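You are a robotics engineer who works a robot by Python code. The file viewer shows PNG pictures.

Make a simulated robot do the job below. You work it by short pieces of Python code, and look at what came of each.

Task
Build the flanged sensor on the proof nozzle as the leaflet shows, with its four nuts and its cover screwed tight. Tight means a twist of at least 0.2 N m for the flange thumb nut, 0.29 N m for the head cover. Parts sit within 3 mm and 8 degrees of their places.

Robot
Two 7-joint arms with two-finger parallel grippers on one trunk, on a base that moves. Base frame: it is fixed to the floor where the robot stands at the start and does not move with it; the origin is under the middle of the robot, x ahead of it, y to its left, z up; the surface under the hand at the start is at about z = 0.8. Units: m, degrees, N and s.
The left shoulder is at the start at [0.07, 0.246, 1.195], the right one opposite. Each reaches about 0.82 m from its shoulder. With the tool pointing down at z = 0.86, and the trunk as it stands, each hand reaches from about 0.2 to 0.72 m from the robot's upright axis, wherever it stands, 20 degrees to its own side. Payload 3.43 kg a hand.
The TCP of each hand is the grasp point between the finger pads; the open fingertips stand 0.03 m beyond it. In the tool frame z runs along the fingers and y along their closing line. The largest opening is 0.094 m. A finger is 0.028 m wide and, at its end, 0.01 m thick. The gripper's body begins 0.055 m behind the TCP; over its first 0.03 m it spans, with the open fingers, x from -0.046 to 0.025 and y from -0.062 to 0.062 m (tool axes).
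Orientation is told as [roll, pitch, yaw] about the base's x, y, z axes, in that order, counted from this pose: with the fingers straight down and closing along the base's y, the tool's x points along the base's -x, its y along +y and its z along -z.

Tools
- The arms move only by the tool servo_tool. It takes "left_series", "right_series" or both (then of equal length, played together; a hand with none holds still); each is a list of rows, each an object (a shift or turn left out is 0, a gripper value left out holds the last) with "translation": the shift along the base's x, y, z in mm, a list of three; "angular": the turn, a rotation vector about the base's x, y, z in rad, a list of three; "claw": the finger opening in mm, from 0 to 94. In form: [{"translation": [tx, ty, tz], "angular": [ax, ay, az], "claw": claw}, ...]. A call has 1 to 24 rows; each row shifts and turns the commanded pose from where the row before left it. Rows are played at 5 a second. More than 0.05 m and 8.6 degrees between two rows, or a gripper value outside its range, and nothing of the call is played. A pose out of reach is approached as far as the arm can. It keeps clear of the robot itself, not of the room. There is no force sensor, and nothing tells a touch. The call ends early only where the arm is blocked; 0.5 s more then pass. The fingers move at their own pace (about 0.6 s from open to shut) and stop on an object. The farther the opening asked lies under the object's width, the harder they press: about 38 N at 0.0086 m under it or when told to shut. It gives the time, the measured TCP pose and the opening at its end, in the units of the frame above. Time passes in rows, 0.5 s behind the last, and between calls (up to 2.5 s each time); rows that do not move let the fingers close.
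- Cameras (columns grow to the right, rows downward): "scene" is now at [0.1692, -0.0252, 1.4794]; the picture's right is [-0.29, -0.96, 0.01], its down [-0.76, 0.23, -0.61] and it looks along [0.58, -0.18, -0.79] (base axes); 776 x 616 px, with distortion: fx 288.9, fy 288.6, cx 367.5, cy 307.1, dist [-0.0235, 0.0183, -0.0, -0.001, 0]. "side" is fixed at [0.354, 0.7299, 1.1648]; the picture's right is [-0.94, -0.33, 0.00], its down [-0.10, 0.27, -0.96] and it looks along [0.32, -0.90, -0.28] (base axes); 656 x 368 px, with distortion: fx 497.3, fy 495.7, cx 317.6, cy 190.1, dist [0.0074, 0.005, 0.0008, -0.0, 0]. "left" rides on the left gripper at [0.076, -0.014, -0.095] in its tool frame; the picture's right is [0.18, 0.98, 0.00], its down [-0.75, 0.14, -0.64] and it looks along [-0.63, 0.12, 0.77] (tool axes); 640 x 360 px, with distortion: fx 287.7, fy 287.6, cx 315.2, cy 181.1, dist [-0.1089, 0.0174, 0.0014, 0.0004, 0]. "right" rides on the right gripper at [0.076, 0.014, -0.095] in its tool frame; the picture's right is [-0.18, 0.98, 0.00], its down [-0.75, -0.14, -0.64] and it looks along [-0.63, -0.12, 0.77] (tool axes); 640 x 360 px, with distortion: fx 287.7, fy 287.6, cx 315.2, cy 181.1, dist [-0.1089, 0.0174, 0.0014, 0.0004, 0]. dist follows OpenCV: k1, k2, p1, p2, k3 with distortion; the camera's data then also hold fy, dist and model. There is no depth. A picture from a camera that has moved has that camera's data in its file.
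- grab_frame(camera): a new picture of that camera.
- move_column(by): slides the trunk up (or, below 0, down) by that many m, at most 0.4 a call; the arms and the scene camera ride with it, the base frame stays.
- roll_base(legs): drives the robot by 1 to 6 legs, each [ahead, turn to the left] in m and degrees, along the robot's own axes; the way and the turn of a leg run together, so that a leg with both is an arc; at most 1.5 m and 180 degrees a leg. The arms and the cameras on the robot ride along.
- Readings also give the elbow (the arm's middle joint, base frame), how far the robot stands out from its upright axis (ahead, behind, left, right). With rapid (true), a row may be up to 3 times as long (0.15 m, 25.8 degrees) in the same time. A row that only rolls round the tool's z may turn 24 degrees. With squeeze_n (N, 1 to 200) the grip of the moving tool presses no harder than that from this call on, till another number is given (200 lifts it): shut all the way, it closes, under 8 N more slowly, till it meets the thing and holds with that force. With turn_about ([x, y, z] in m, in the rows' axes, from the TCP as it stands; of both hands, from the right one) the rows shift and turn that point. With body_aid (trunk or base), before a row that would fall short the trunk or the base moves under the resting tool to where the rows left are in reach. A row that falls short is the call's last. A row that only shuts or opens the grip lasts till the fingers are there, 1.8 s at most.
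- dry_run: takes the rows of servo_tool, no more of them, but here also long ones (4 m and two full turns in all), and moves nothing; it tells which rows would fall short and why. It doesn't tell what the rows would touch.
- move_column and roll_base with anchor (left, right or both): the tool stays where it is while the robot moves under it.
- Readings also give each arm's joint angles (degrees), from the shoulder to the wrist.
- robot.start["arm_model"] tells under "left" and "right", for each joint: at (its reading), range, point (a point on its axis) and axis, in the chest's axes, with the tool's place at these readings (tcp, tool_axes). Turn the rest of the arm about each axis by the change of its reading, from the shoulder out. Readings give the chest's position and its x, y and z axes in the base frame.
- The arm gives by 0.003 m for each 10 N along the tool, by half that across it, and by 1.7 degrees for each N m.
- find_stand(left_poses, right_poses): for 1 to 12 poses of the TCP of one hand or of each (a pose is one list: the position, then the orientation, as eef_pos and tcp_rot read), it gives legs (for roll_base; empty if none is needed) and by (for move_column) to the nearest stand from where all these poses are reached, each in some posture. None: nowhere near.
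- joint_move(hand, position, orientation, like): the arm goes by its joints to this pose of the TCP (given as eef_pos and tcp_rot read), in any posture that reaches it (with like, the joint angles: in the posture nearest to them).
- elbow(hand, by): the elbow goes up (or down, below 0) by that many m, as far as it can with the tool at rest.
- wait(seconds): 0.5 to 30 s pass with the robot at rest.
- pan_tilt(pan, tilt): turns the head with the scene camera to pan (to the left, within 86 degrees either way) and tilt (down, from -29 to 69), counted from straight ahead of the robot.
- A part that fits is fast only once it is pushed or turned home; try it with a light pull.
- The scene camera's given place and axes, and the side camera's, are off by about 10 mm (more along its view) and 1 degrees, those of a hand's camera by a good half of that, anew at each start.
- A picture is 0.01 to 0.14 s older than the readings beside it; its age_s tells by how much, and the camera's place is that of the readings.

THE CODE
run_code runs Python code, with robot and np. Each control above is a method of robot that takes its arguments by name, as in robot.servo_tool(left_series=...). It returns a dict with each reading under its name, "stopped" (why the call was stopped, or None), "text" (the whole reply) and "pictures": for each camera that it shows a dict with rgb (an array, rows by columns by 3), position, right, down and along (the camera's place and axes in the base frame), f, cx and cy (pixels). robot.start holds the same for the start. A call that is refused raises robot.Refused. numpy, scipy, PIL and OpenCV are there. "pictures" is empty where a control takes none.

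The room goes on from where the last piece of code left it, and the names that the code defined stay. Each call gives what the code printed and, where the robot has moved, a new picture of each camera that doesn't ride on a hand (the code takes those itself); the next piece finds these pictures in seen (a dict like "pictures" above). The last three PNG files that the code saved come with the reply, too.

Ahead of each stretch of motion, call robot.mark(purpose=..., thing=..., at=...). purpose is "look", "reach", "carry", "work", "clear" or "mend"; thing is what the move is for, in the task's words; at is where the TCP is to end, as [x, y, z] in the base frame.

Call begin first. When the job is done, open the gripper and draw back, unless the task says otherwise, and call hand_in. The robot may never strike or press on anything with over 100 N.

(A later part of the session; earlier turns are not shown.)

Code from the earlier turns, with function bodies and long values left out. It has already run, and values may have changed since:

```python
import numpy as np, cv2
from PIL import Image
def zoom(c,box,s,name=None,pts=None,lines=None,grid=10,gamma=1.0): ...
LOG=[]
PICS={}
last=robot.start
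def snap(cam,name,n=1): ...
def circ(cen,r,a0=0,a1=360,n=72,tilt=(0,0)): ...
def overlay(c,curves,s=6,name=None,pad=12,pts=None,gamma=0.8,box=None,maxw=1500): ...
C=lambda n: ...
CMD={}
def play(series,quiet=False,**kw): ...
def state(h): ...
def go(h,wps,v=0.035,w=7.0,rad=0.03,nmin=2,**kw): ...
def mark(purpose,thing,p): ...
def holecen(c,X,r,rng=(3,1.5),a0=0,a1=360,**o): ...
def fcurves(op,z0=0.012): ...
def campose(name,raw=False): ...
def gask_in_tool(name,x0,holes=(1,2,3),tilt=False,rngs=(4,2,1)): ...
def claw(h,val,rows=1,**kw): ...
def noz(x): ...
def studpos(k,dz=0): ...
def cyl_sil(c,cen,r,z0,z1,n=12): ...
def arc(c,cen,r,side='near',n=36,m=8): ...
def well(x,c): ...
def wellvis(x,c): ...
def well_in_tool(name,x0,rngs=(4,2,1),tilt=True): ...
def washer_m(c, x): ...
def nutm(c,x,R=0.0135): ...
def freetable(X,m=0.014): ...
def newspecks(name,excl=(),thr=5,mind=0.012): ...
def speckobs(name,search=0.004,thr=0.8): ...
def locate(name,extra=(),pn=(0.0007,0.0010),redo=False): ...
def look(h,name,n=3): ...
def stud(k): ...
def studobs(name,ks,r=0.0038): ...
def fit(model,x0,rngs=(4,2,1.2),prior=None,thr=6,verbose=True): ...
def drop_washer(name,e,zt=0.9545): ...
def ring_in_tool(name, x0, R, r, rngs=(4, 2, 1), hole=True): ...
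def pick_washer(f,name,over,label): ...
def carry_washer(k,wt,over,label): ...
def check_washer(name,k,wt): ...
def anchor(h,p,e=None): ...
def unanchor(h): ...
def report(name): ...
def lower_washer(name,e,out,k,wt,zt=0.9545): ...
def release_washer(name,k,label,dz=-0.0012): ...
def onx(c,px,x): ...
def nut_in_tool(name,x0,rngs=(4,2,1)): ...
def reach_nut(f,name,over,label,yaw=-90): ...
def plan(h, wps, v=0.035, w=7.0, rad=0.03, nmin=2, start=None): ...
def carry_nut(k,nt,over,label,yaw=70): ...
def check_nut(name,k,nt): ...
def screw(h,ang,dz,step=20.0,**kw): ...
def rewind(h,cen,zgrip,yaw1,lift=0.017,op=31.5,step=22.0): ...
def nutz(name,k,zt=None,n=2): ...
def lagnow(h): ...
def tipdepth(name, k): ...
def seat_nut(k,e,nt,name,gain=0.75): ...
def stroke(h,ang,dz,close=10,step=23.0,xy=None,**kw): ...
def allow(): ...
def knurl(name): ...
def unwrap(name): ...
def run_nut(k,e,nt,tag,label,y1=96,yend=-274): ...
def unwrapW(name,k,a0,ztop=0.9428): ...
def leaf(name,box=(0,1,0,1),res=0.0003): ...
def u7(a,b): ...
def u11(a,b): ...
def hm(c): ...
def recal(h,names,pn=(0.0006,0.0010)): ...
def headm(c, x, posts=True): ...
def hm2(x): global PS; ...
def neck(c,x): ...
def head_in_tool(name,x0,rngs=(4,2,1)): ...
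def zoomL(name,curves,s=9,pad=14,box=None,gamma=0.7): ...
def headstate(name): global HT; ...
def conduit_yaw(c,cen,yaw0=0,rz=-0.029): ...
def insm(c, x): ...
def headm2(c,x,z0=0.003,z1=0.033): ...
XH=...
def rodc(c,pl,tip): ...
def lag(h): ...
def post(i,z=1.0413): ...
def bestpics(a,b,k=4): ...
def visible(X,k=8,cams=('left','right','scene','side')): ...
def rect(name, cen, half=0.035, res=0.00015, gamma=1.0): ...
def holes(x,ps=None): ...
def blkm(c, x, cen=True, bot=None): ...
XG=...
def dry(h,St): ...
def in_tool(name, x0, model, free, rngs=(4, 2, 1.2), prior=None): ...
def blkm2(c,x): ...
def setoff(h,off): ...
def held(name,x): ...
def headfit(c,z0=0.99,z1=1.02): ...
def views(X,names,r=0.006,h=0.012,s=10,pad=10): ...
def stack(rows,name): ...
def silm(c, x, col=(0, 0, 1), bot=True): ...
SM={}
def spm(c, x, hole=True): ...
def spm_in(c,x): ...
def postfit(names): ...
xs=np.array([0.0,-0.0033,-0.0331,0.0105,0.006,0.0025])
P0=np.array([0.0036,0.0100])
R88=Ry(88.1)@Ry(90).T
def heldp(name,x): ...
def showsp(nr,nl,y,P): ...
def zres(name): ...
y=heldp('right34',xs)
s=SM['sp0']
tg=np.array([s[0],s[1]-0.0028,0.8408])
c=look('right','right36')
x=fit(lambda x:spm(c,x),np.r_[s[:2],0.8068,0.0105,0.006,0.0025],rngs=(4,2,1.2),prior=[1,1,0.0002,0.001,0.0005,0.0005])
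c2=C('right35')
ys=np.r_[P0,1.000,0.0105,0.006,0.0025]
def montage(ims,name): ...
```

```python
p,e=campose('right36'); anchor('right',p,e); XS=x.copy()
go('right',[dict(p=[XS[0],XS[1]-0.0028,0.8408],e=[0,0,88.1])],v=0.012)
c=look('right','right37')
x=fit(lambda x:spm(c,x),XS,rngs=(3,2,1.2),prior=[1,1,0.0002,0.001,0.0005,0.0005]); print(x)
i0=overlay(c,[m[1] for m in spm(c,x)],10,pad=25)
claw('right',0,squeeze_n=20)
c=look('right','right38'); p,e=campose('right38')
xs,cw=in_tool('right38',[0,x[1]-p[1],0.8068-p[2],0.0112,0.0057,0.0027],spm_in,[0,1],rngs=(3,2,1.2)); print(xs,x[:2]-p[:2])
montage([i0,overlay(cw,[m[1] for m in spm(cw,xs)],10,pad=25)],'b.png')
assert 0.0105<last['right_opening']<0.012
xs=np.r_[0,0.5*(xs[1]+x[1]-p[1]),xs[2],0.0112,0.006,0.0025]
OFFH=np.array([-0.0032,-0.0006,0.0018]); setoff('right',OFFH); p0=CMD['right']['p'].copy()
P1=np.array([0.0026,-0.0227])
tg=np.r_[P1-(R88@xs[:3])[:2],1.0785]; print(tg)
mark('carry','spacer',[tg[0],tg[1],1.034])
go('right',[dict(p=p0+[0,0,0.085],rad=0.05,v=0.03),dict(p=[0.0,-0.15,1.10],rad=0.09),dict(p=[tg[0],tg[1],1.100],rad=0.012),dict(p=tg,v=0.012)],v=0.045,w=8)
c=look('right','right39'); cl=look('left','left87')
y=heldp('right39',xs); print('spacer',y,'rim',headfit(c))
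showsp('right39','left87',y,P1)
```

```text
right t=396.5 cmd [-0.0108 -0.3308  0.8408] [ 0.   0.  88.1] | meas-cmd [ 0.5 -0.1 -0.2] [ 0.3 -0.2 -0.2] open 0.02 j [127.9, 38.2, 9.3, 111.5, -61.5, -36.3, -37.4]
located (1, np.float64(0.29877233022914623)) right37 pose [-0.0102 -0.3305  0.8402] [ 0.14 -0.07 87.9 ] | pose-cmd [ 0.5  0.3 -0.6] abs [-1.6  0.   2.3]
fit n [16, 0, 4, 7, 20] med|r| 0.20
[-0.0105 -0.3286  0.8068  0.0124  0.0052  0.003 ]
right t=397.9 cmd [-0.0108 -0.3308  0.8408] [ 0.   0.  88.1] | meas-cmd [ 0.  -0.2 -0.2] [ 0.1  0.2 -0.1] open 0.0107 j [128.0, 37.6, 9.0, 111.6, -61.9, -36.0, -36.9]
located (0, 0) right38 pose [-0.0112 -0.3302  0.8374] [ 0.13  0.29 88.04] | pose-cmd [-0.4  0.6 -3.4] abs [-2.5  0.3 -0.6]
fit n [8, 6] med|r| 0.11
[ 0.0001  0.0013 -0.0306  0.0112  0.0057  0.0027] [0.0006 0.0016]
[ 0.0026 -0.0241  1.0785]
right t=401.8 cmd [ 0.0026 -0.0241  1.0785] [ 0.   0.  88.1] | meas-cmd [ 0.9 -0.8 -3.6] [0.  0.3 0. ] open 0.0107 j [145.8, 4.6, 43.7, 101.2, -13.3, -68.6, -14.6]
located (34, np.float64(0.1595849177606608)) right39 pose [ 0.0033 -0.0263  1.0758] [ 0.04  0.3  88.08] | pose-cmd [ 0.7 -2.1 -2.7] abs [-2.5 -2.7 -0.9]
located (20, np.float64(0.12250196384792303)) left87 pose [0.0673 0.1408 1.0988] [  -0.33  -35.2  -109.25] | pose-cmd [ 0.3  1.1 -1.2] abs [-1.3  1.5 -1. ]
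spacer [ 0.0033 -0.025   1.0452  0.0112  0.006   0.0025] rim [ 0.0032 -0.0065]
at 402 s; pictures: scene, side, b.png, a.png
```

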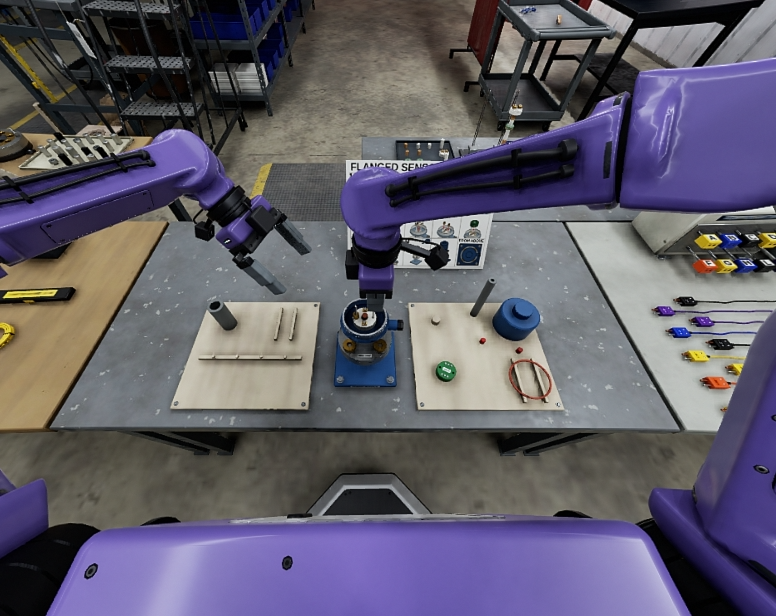

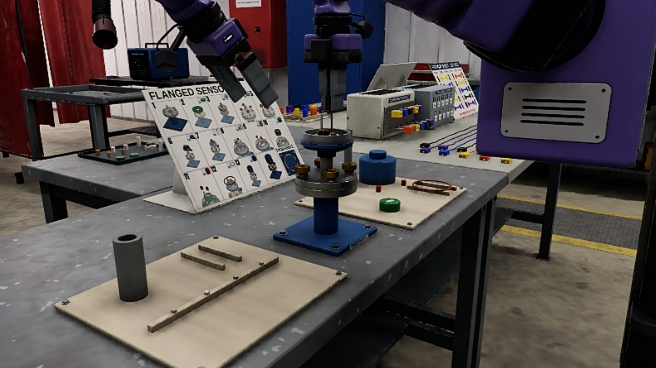

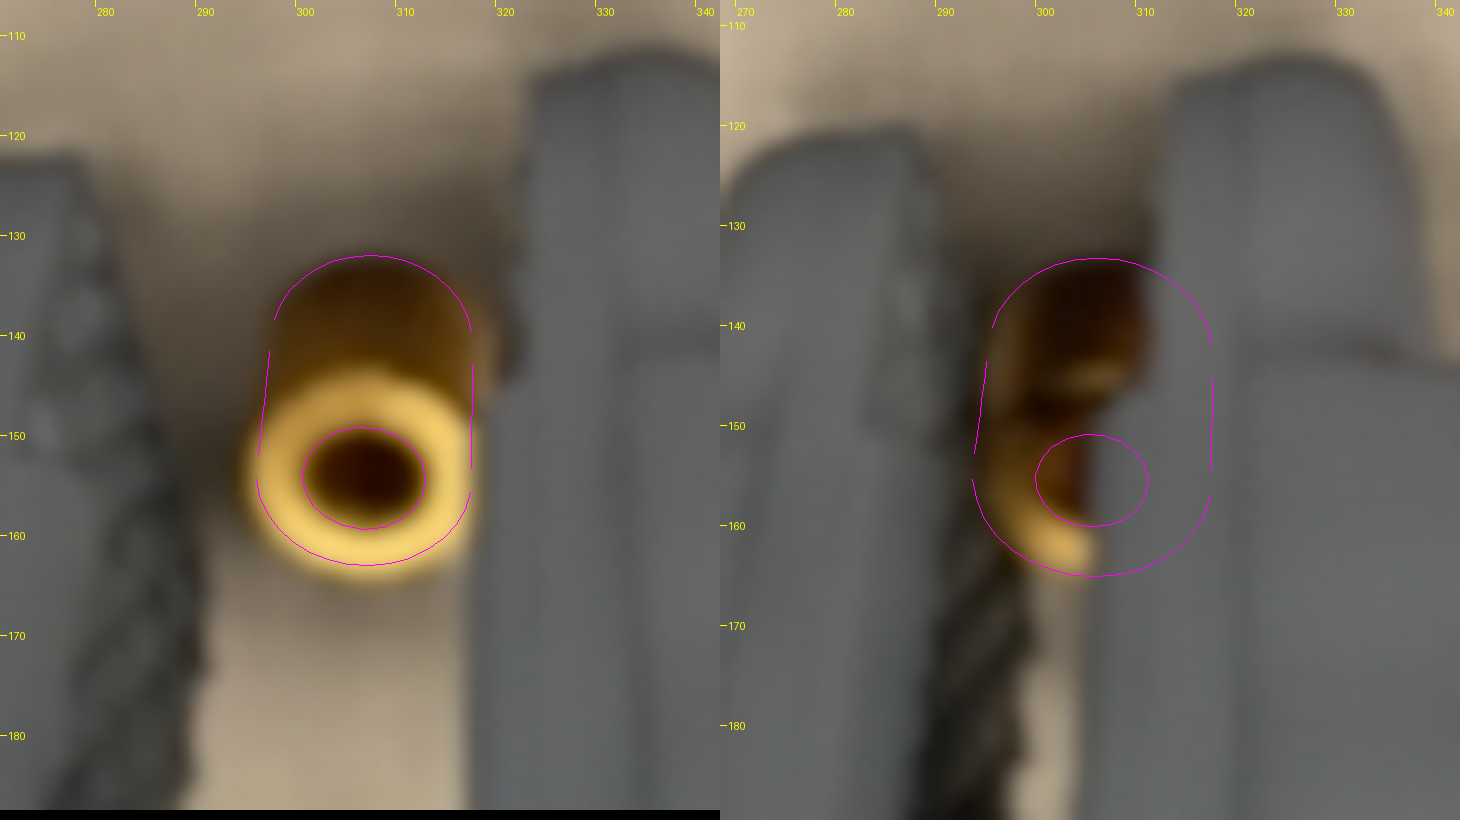

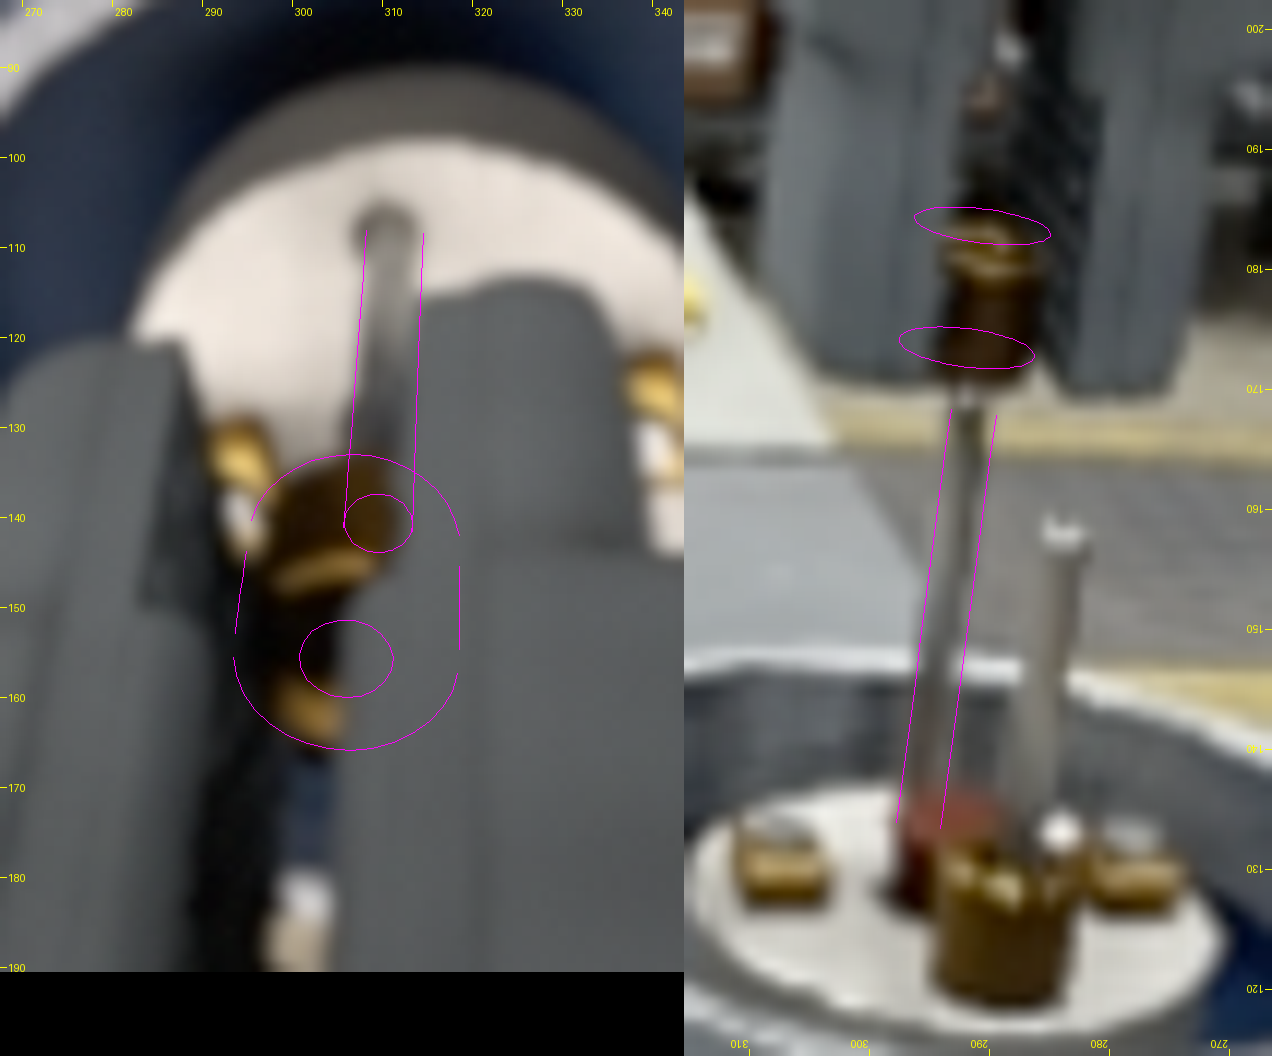

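```python
xs=np.array([0,0.0027,-0.0329,0.0112,0.006,0.0025]); P1=np.array([0.003,-0.023])
go('right',[dict(d=[-0.0003,0.0006,-0.0005],rad=0.0003),dict(d=[0,0,-0.009])],v=0.003)
c=look('right','right40'); cl=look('left','left88')
y=heldp('right40',xs); print('spacer',y)
showsp('right40','left88',y,P1)
```

```text
right t=403.3 cmd [ 0.0023 -0.0235  1.069 ] [ 0.   0.  88.1] | meas-cmd [ 1.3 -0.4 -0.4] [0.  0.3 0. ] open 0.0107 j [145.2, 4.1, 43.5, 101.5, -14.0, -67.3, -14.7]
located (33, np.float64(0.16609313006443632)) right40 pose [ 0.003  -0.0251  1.0689] [ 0.09  0.3  88.12] | pose-cmd [ 0.7 -1.6 -0.1] abs [-2.5 -2.2  1.7]
located (17, np.float64(0.1591422899331608)) left88 pose [0.0678 0.1407 1.0987] [  -0.37  -35.18 -109.24] | pose-cmd [ 0.7  1.1 -1.3] abs [-0.9  1.5 -1.1]
spacer [ 0.003  -0.0226  1.036   0.0112  0.006   0.0025]
at 403 s; pictures: scene, side, a.png
```

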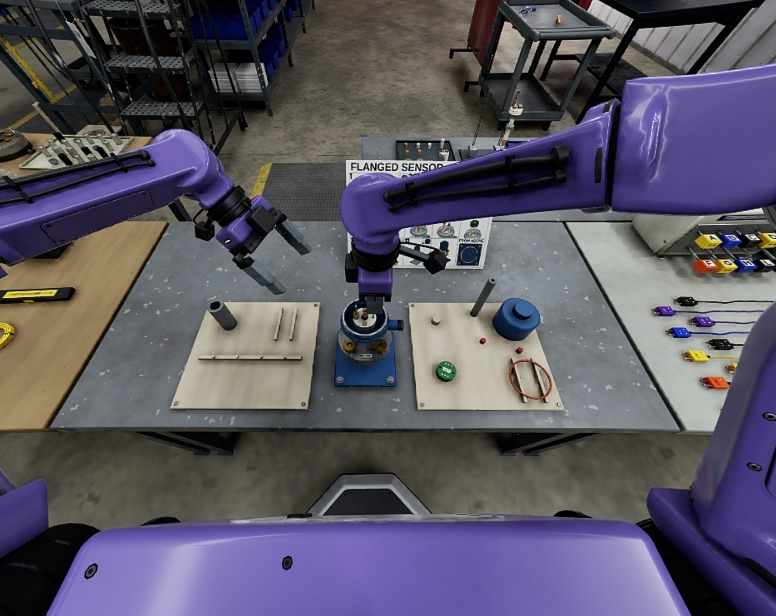

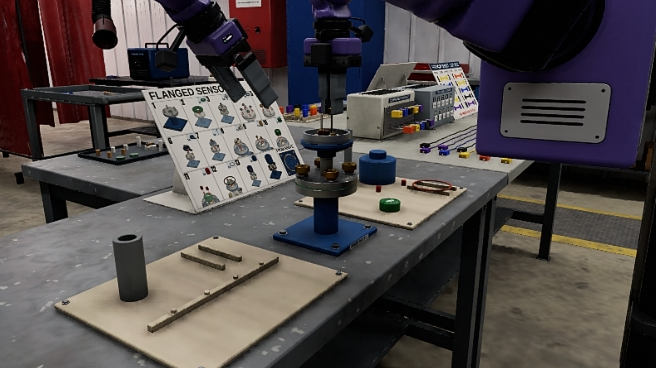

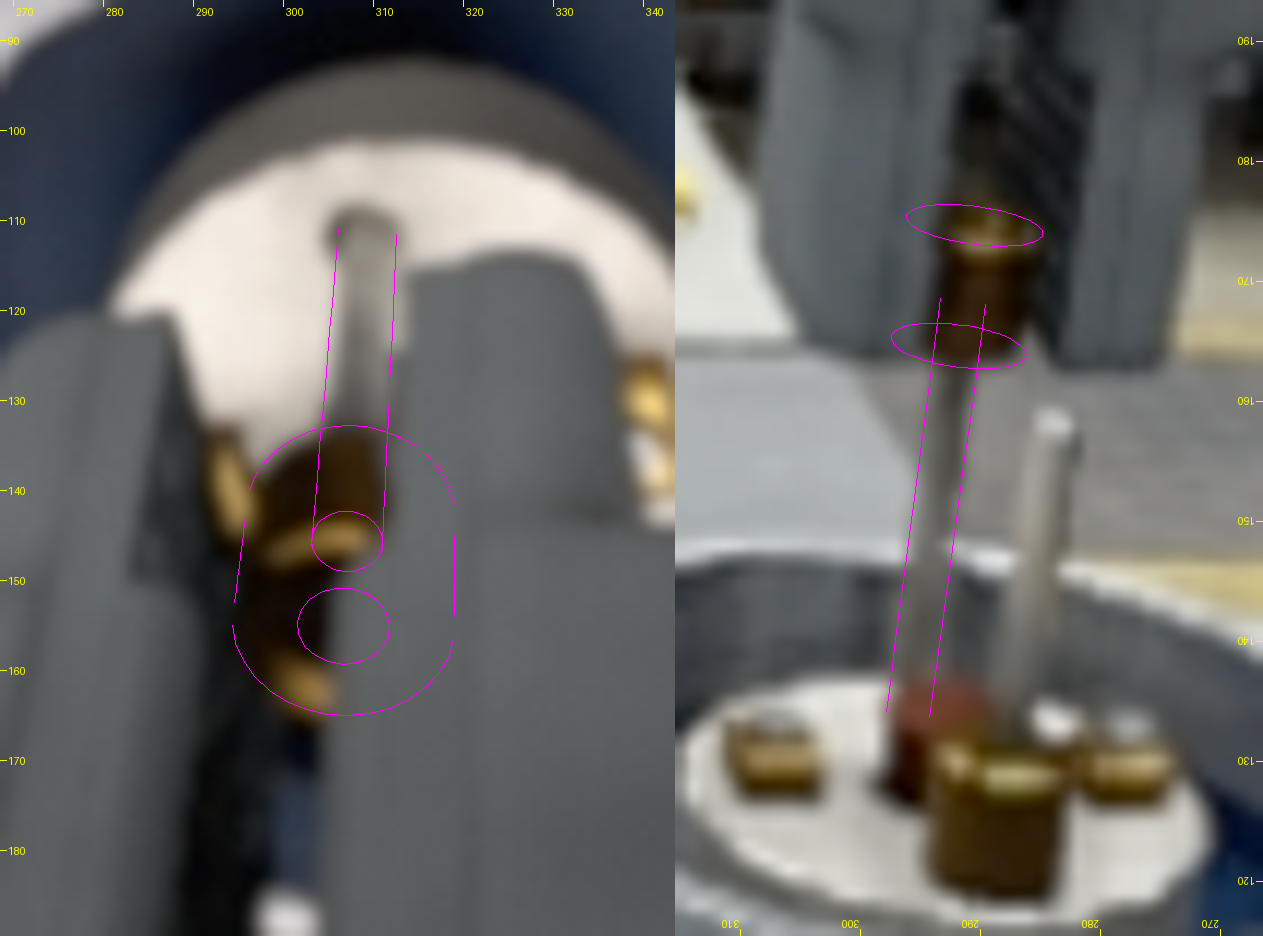

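```python
go('right',[dict(p=[0.0024,-0.0238,1.038],rad=0.002),dict(p=[0.0025,-0.0238,1.033],v=0.004)],v=0.011)
c=look('right','right41'); y=heldp('right41',xs); print('spacer',y)
assert y[2]<1.003
mark('clear','spacer',[0.0025,-0.0238,1.088])
claw('right',16,quiet=True)
go('right',[dict(p=[0.0025,-0.0238,1.088],claw=18)],v=0.03,quiet=True)
look('right','right42')
unanchor('right')
tg=np.array([XG[0],XG[1],0.845]); yg=90+np.degrees(XG[3])
mark('reach','transmitter',tg)
go('right',[dict(p=[-0.02,-0.15,1.08],claw=45,yaw=76,rad=0.07),dict(p=[tg[0],tg[1],0.95],claw=60,yaw=yg,rad=0.04),dict(p=[tg[0],tg[1],0.870],v=0.028)],v=0.042,w=8)
c=look('right','right43'); look('left','left89')
x=fit(lambda x:blkm(c,[x[0],x[1],XG[2],x[2],x[3],0,x[4]],False),XG[[0,1,3,4,6]],rngs=(4,2,1.2)); print(x,np.degrees(x[2]))
XG2=np.r_[x[:2],XG[2],x[2],x[3],0,x[4]]
c2=C('right42'); 
montage([overlay(c,[m[1] for m in blkm(c,XG2,False)],6,pad=25),overlay(c2,[circ(XH[:3],0.0439)],4),zoomL('left89',[circ(XH[:3],0.0439),circ(np.r_[P1,1.012],0.006),circ(np.r_[P0,1.012],0.006),circ(post(0),0.002),circ(post(1),0.002)],s=7)],'b.png')
```

```text
right t=404.8 cmd [ 0.0025 -0.0238  1.033 ] [ 0.   0.  88.1] | meas-cmd [ 0.9 -0.4 -0.1] [0.  0.2 0. ] open 0.0107 j [142.1, 2.1, 41.5, 102.3, -17.4, -61.5, -15.5]
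located (30, np.float64(0.1681557600487407)) right41 pose [ 0.0026 -0.0248  1.0334] [ 0.02  0.29 88.08] | pose-cmd [ 0.1 -1.   0.4] abs [-3.1 -1.6  2.2]
spacer [ 0.0026 -0.0223  1.0004  0.0112  0.006   0.0025]
located (32, np.float64(0.16937738082456505)) right42 pose [ 0.0025 -0.0258  1.0859] [ 0.07  0.42 88.18] | pose-cmd [-0.  -2.  -2.1] abs [-3.2 -2.6 -0.3]
right t=410.1 cmd [-0.0395 -0.2013  0.87  ] [ 0.   0.  63.8] | meas-cmd [-1.   0.2  0.6] [ 0.3  0.1 -0.3] open 0.0604 j [133.8, 7.7, 12.7, 120.9, -42.6, -22.6, -7.9]
located (10, np.float64(0.19307598283140093)) right43 pose [-0.0409 -0.2015  0.8708] [ 0.31  0.17 63.53] | pose-cmd [-1.4 -0.2  0.8] abs [-4.8 -0.1  2.4]
located (1, np.float64(0.19284203118956825)) left89 pose [0.0664 0.1401 1.0977] [  -0.23  -35.29 -109.44] | pose-cmd [-0.6  0.5 -2.3] abs [-2.2  0.9 -2.1]
fit n [10, 0, 4] med|r| 0.22
[-0.0387 -0.201  -0.4998  0.0216  0.0018] -28.636908680273805
at 410 s; pictures: scene, side, b.png
```

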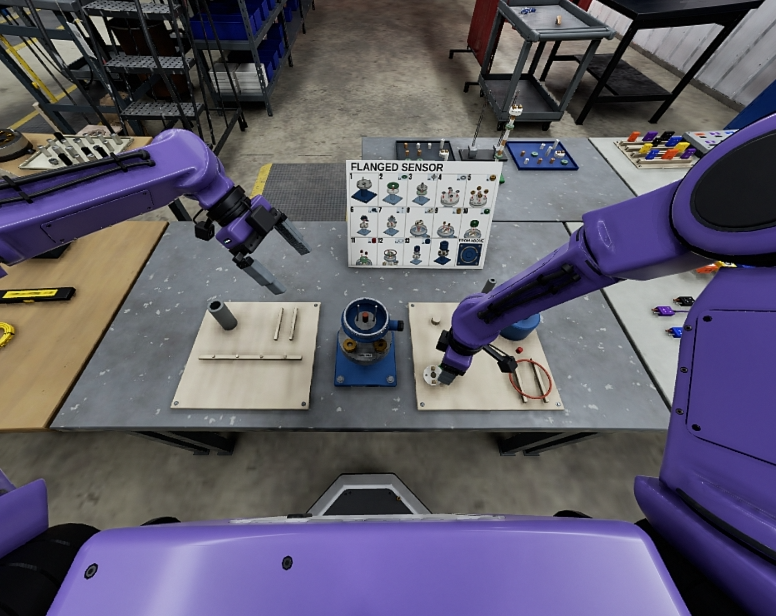

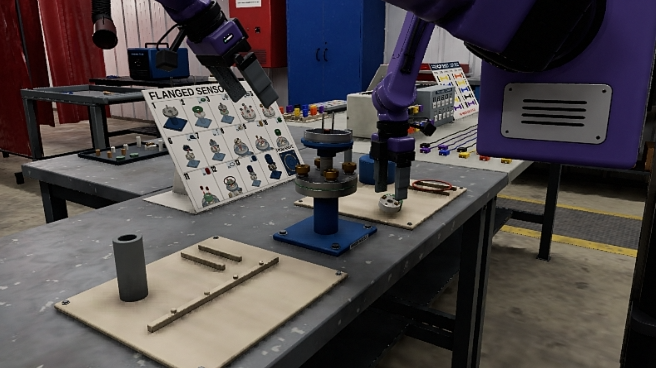

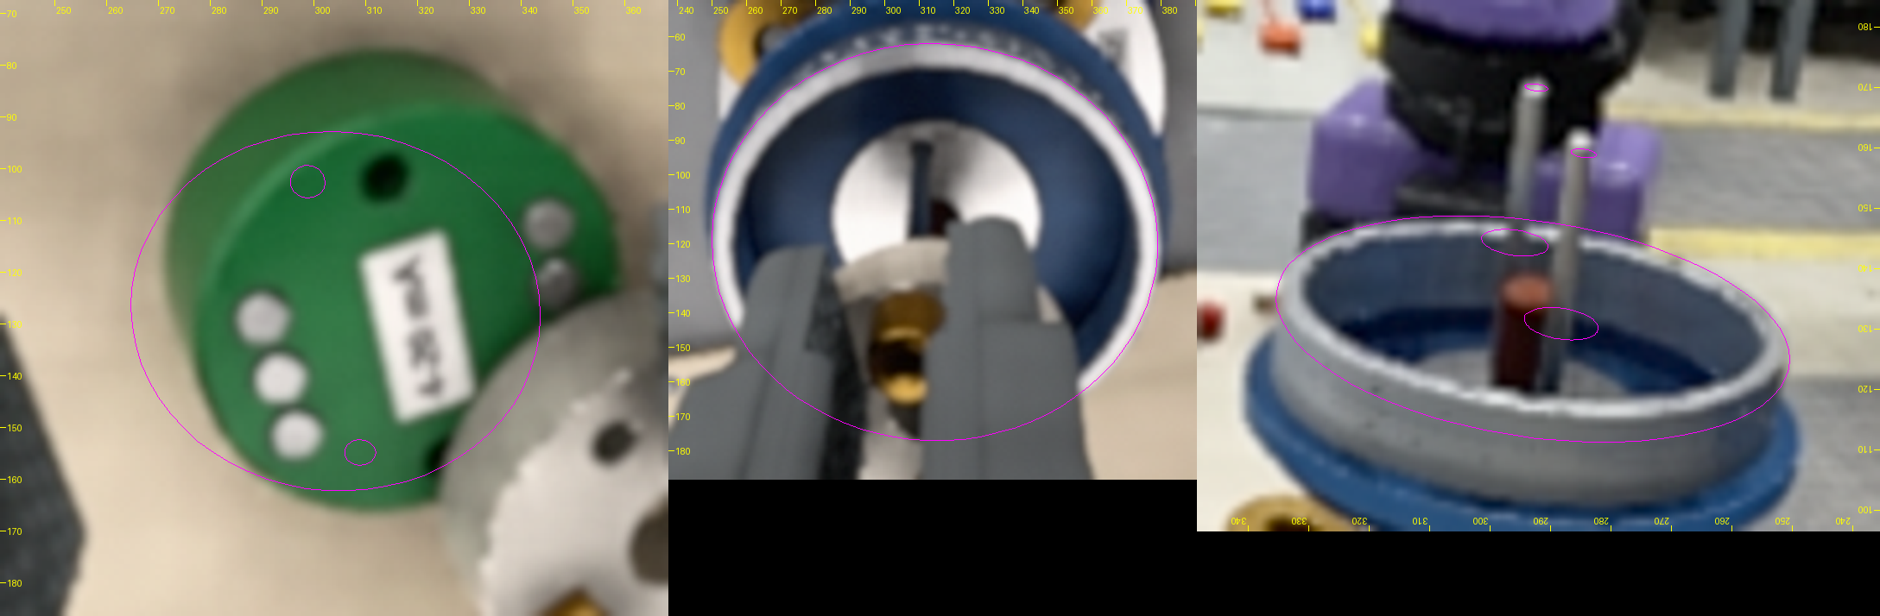

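```python
snap('scene','scene6',4); snap('side','side15',4); look('right','right44'); look('left','left90')
Image.fromarray(PICS['right44']['rgb']).resize((1600,900),Image.BICUBIC).save('a.png')
montage([zoom(PICS['scene6'],(320,270,570,420),4),zoom(PICS['side15'],(290,110,470,250),4.5)],'b.png')
Image.fromarray(PICS['left90']['rgb']).rotate(180).resize((1600,900),Image.BICUBIC).save('c.png')
print(last['text'])
```

```text
located (9, np.float64(0.19847708516107604)) right44 pose [-0.0409 -0.2015  0.8707] [ 0.31  0.17 63.52] | pose-cmd [-1.4 -0.2  0.7] abs [-4.8 -0.1  2.3]
located (1, np.float64(0.19307810605775552)) left90 pose [0.0664 0.1401 1.0977] [  -0.23  -35.29 -109.44] | pose-cmd [-0.6  0.5 -2.3] abs [-2.2  0.9 -2.1]
time: 410.1
left_eef_pos: [0.7346, -0.0053, 1.0982]
left_tcp_rot: [-0.3, -35.3, -123.3]
left_opening: 0.0925
left_joint angles: [119.7, 46.9, 61.5, 92.0, -11.1, -86.9, -52.6]
left_elbow: [0.5392, 0.3425, 1.2888]
right_eef_pos: [0.5476, -0.311, 0.8706]
right_tcp_rot: [0.3, 0.1, 49.5]
right_opening: 0.0604
right_joint angles: [133.8, 7.7, 12.7, 120.9, -42.6, -22.6, -7.9]
right_elbow: [0.4018, -0.3646, 1.3716]
right joints allow a turn about the tool's z of: [190.0, -190.0]
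trunk travel left (down, up): [-0.775, 0.065]
robot x, y, heading: [0.1792, -0.0204, -13.6]
stands out: [0.635, 0.271, 0.519, 0.335]
chest position: [0.2066, -0.0267, 1.1996]
chest axes: [[0.9704, -0.2402, -0.0242], [0.2402, 0.9707, -0.001], [0.0237, -0.0048, 0.9997]]
head pan, tilt: [0.1, 54.9]
at 410 s; pictures: a.png, b.png, c.png
```

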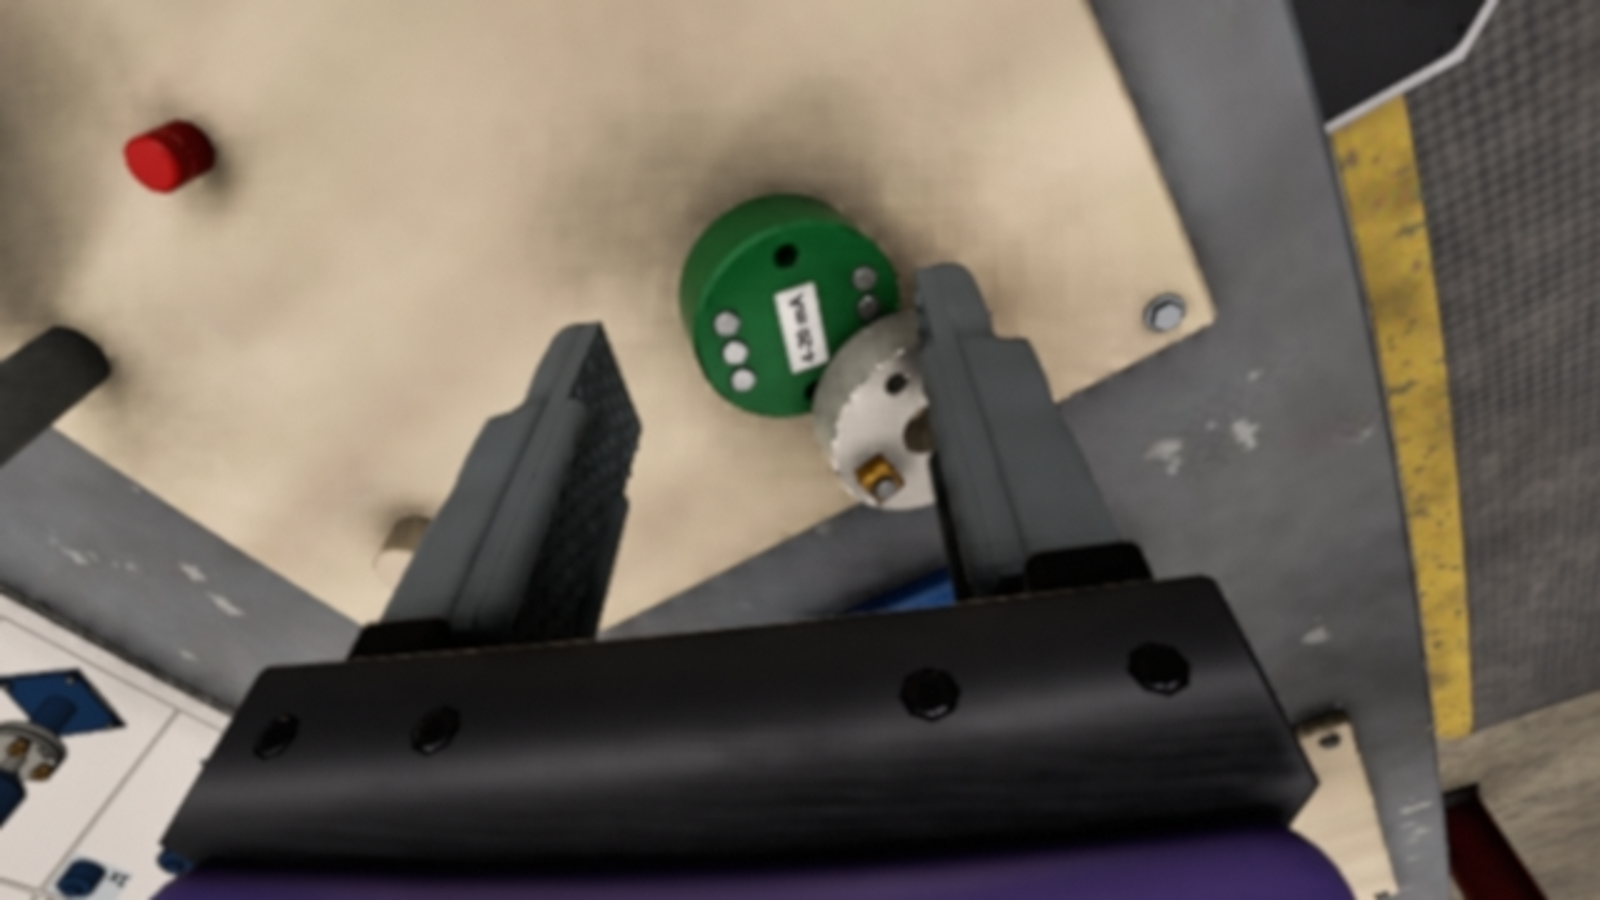

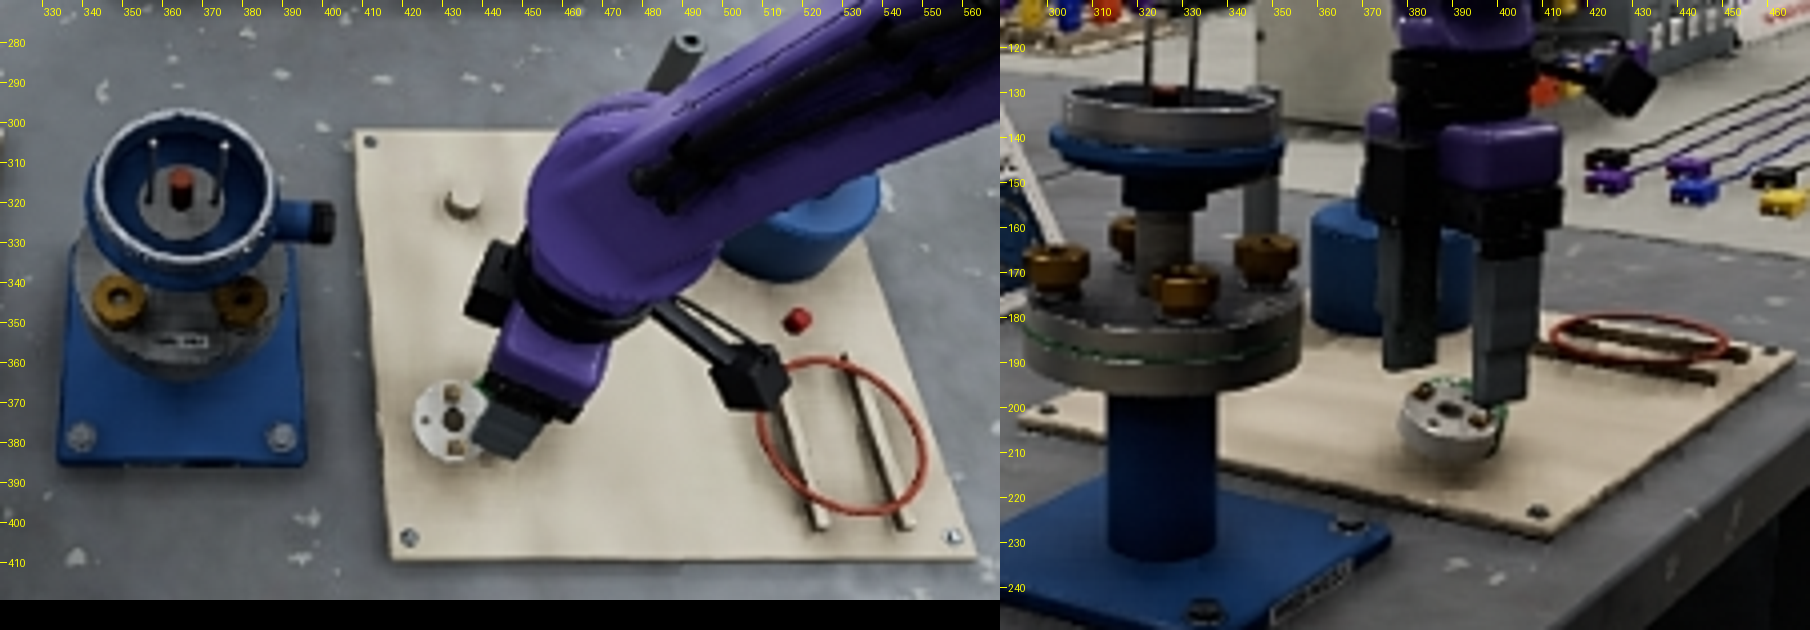

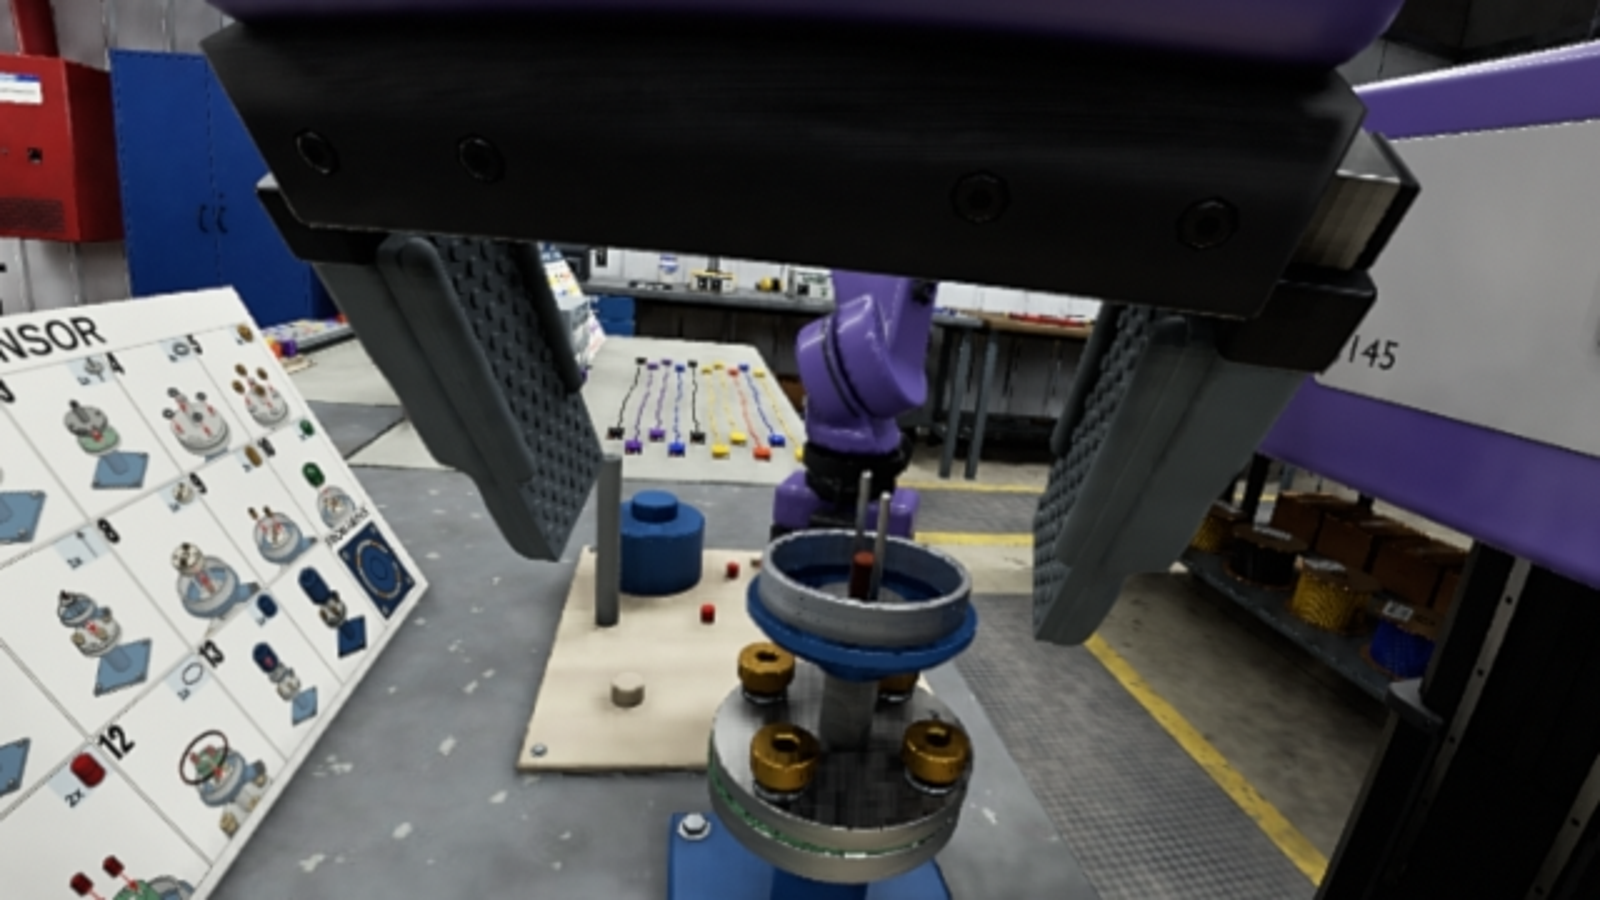

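```python
montage([zoom(PICS['right41'],(200,40,420,240),4.2),zoom(PICS['right42'],(200,40,420,240),4.2)],'a.png')
Image.fromarray(PICS['scene6']['rgb']).resize((1552,1232),Image.BICUBIC).save('b.png')
Image.fromarray(PICS['side15']['rgb']).resize((1837,1030),Image.BICUBIC).save('c.png')
for l in LOG[-8:]: print({k:l[k] for k in ['time','right_eef_pos','right_tcp_rot','right_opening'] if k in l}, l.get('cmd',{}).get('right'))
```

```text
{'time': 396.5, 'right_eef_pos': [0.5455, -0.4443, 0.8406], 'right_tcp_rot': [0.3, -0.2, 73.9], 'right_opening': 0.02} {'p': array([-0.0108, -0.3308,  0.8408]), 'e': array([ 0. ,  0. , 88.1]), 'claw': np.float64(20.0)}
{'time': 397.9, 'right_eef_pos': [0.545, -0.4443, 0.8406], 'right_tcp_rot': [0.1, 0.2, 74.0], 'right_opening': 0.0107} {'p': array([-0.0108, -0.3308,  0.8408]), 'e': array([ 0. ,  0. , 88.1]), 'claw': np.float64(0.0)}
{'time': 401.8, 'right_eef_pos': [0.6328, -0.1507, 1.0749], 'right_tcp_rot': [0.0, 0.3, 74.1], 'right_opening': 0.0107} {'p': array([ 0.0026, -0.0241,  1.0785]), 'e': array([ 0. ,  0. , 88.1]), 'claw': np.float64(0.0)}
{'time': 403.3, 'right_eef_pos': [0.6332, -0.1498, 1.0686], 'right_tcp_rot': [0.0, 0.3, 74.1], 'right_opening': 0.0107} {'p': array([ 0.0023, -0.0235,  1.069 ]), 'e': array([ 0. ,  0. , 88.1]), 'claw': np.float64(0.0)}
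{'time': 404.8, 'right_eef_pos': [0.6329, -0.15, 1.0329], 'right_tcp_rot': [0.0, 0.2, 74.1], 'right_opening': 0.0107} {'p': array([ 0.0025, -0.0238,  1.033 ]), 'e': array([ 0. ,  0. , 88.1]), 'claw': np.float64(0.0)}
{'time': 405.3, 'right_eef_pos': [0.6333, -0.1499, 1.0329], 'right_tcp_rot': [0.0, 0.2, 74.1], 'right_opening': 0.0153} {'p': array([ 0.0025, -0.0238,  1.033 ]), 'e': array([ 0. ,  0. , 88.1]), 'claw': np.float64(16.0)}
{'time': 406.7, 'right_eef_pos': [0.6321, -0.1511, 1.086], 'right_tcp_rot': [0.0, 0.4, 74.1], 'right_opening': 0.016} {'p': array([ 0.0025, -0.0238,  1.088 ]), 'e': array([ 0. ,  0. , 88.1]), 'claw': np.float64(18.0)}
{'time': 410.1, 'right_eef_pos': [0.5476, -0.311, 0.8706], 'right_tcp_rot': [0.3, 0.1, 49.5], 'right_opening': 0.0604} {'p': array([-0.0395, -0.2013,  0.87  ]), 'e': array([ 0.    ,  0.    , 63.8483]), 'claw': np.float64(60.0)}
at 410 s; pictures: a.png, b.png, c.png
```

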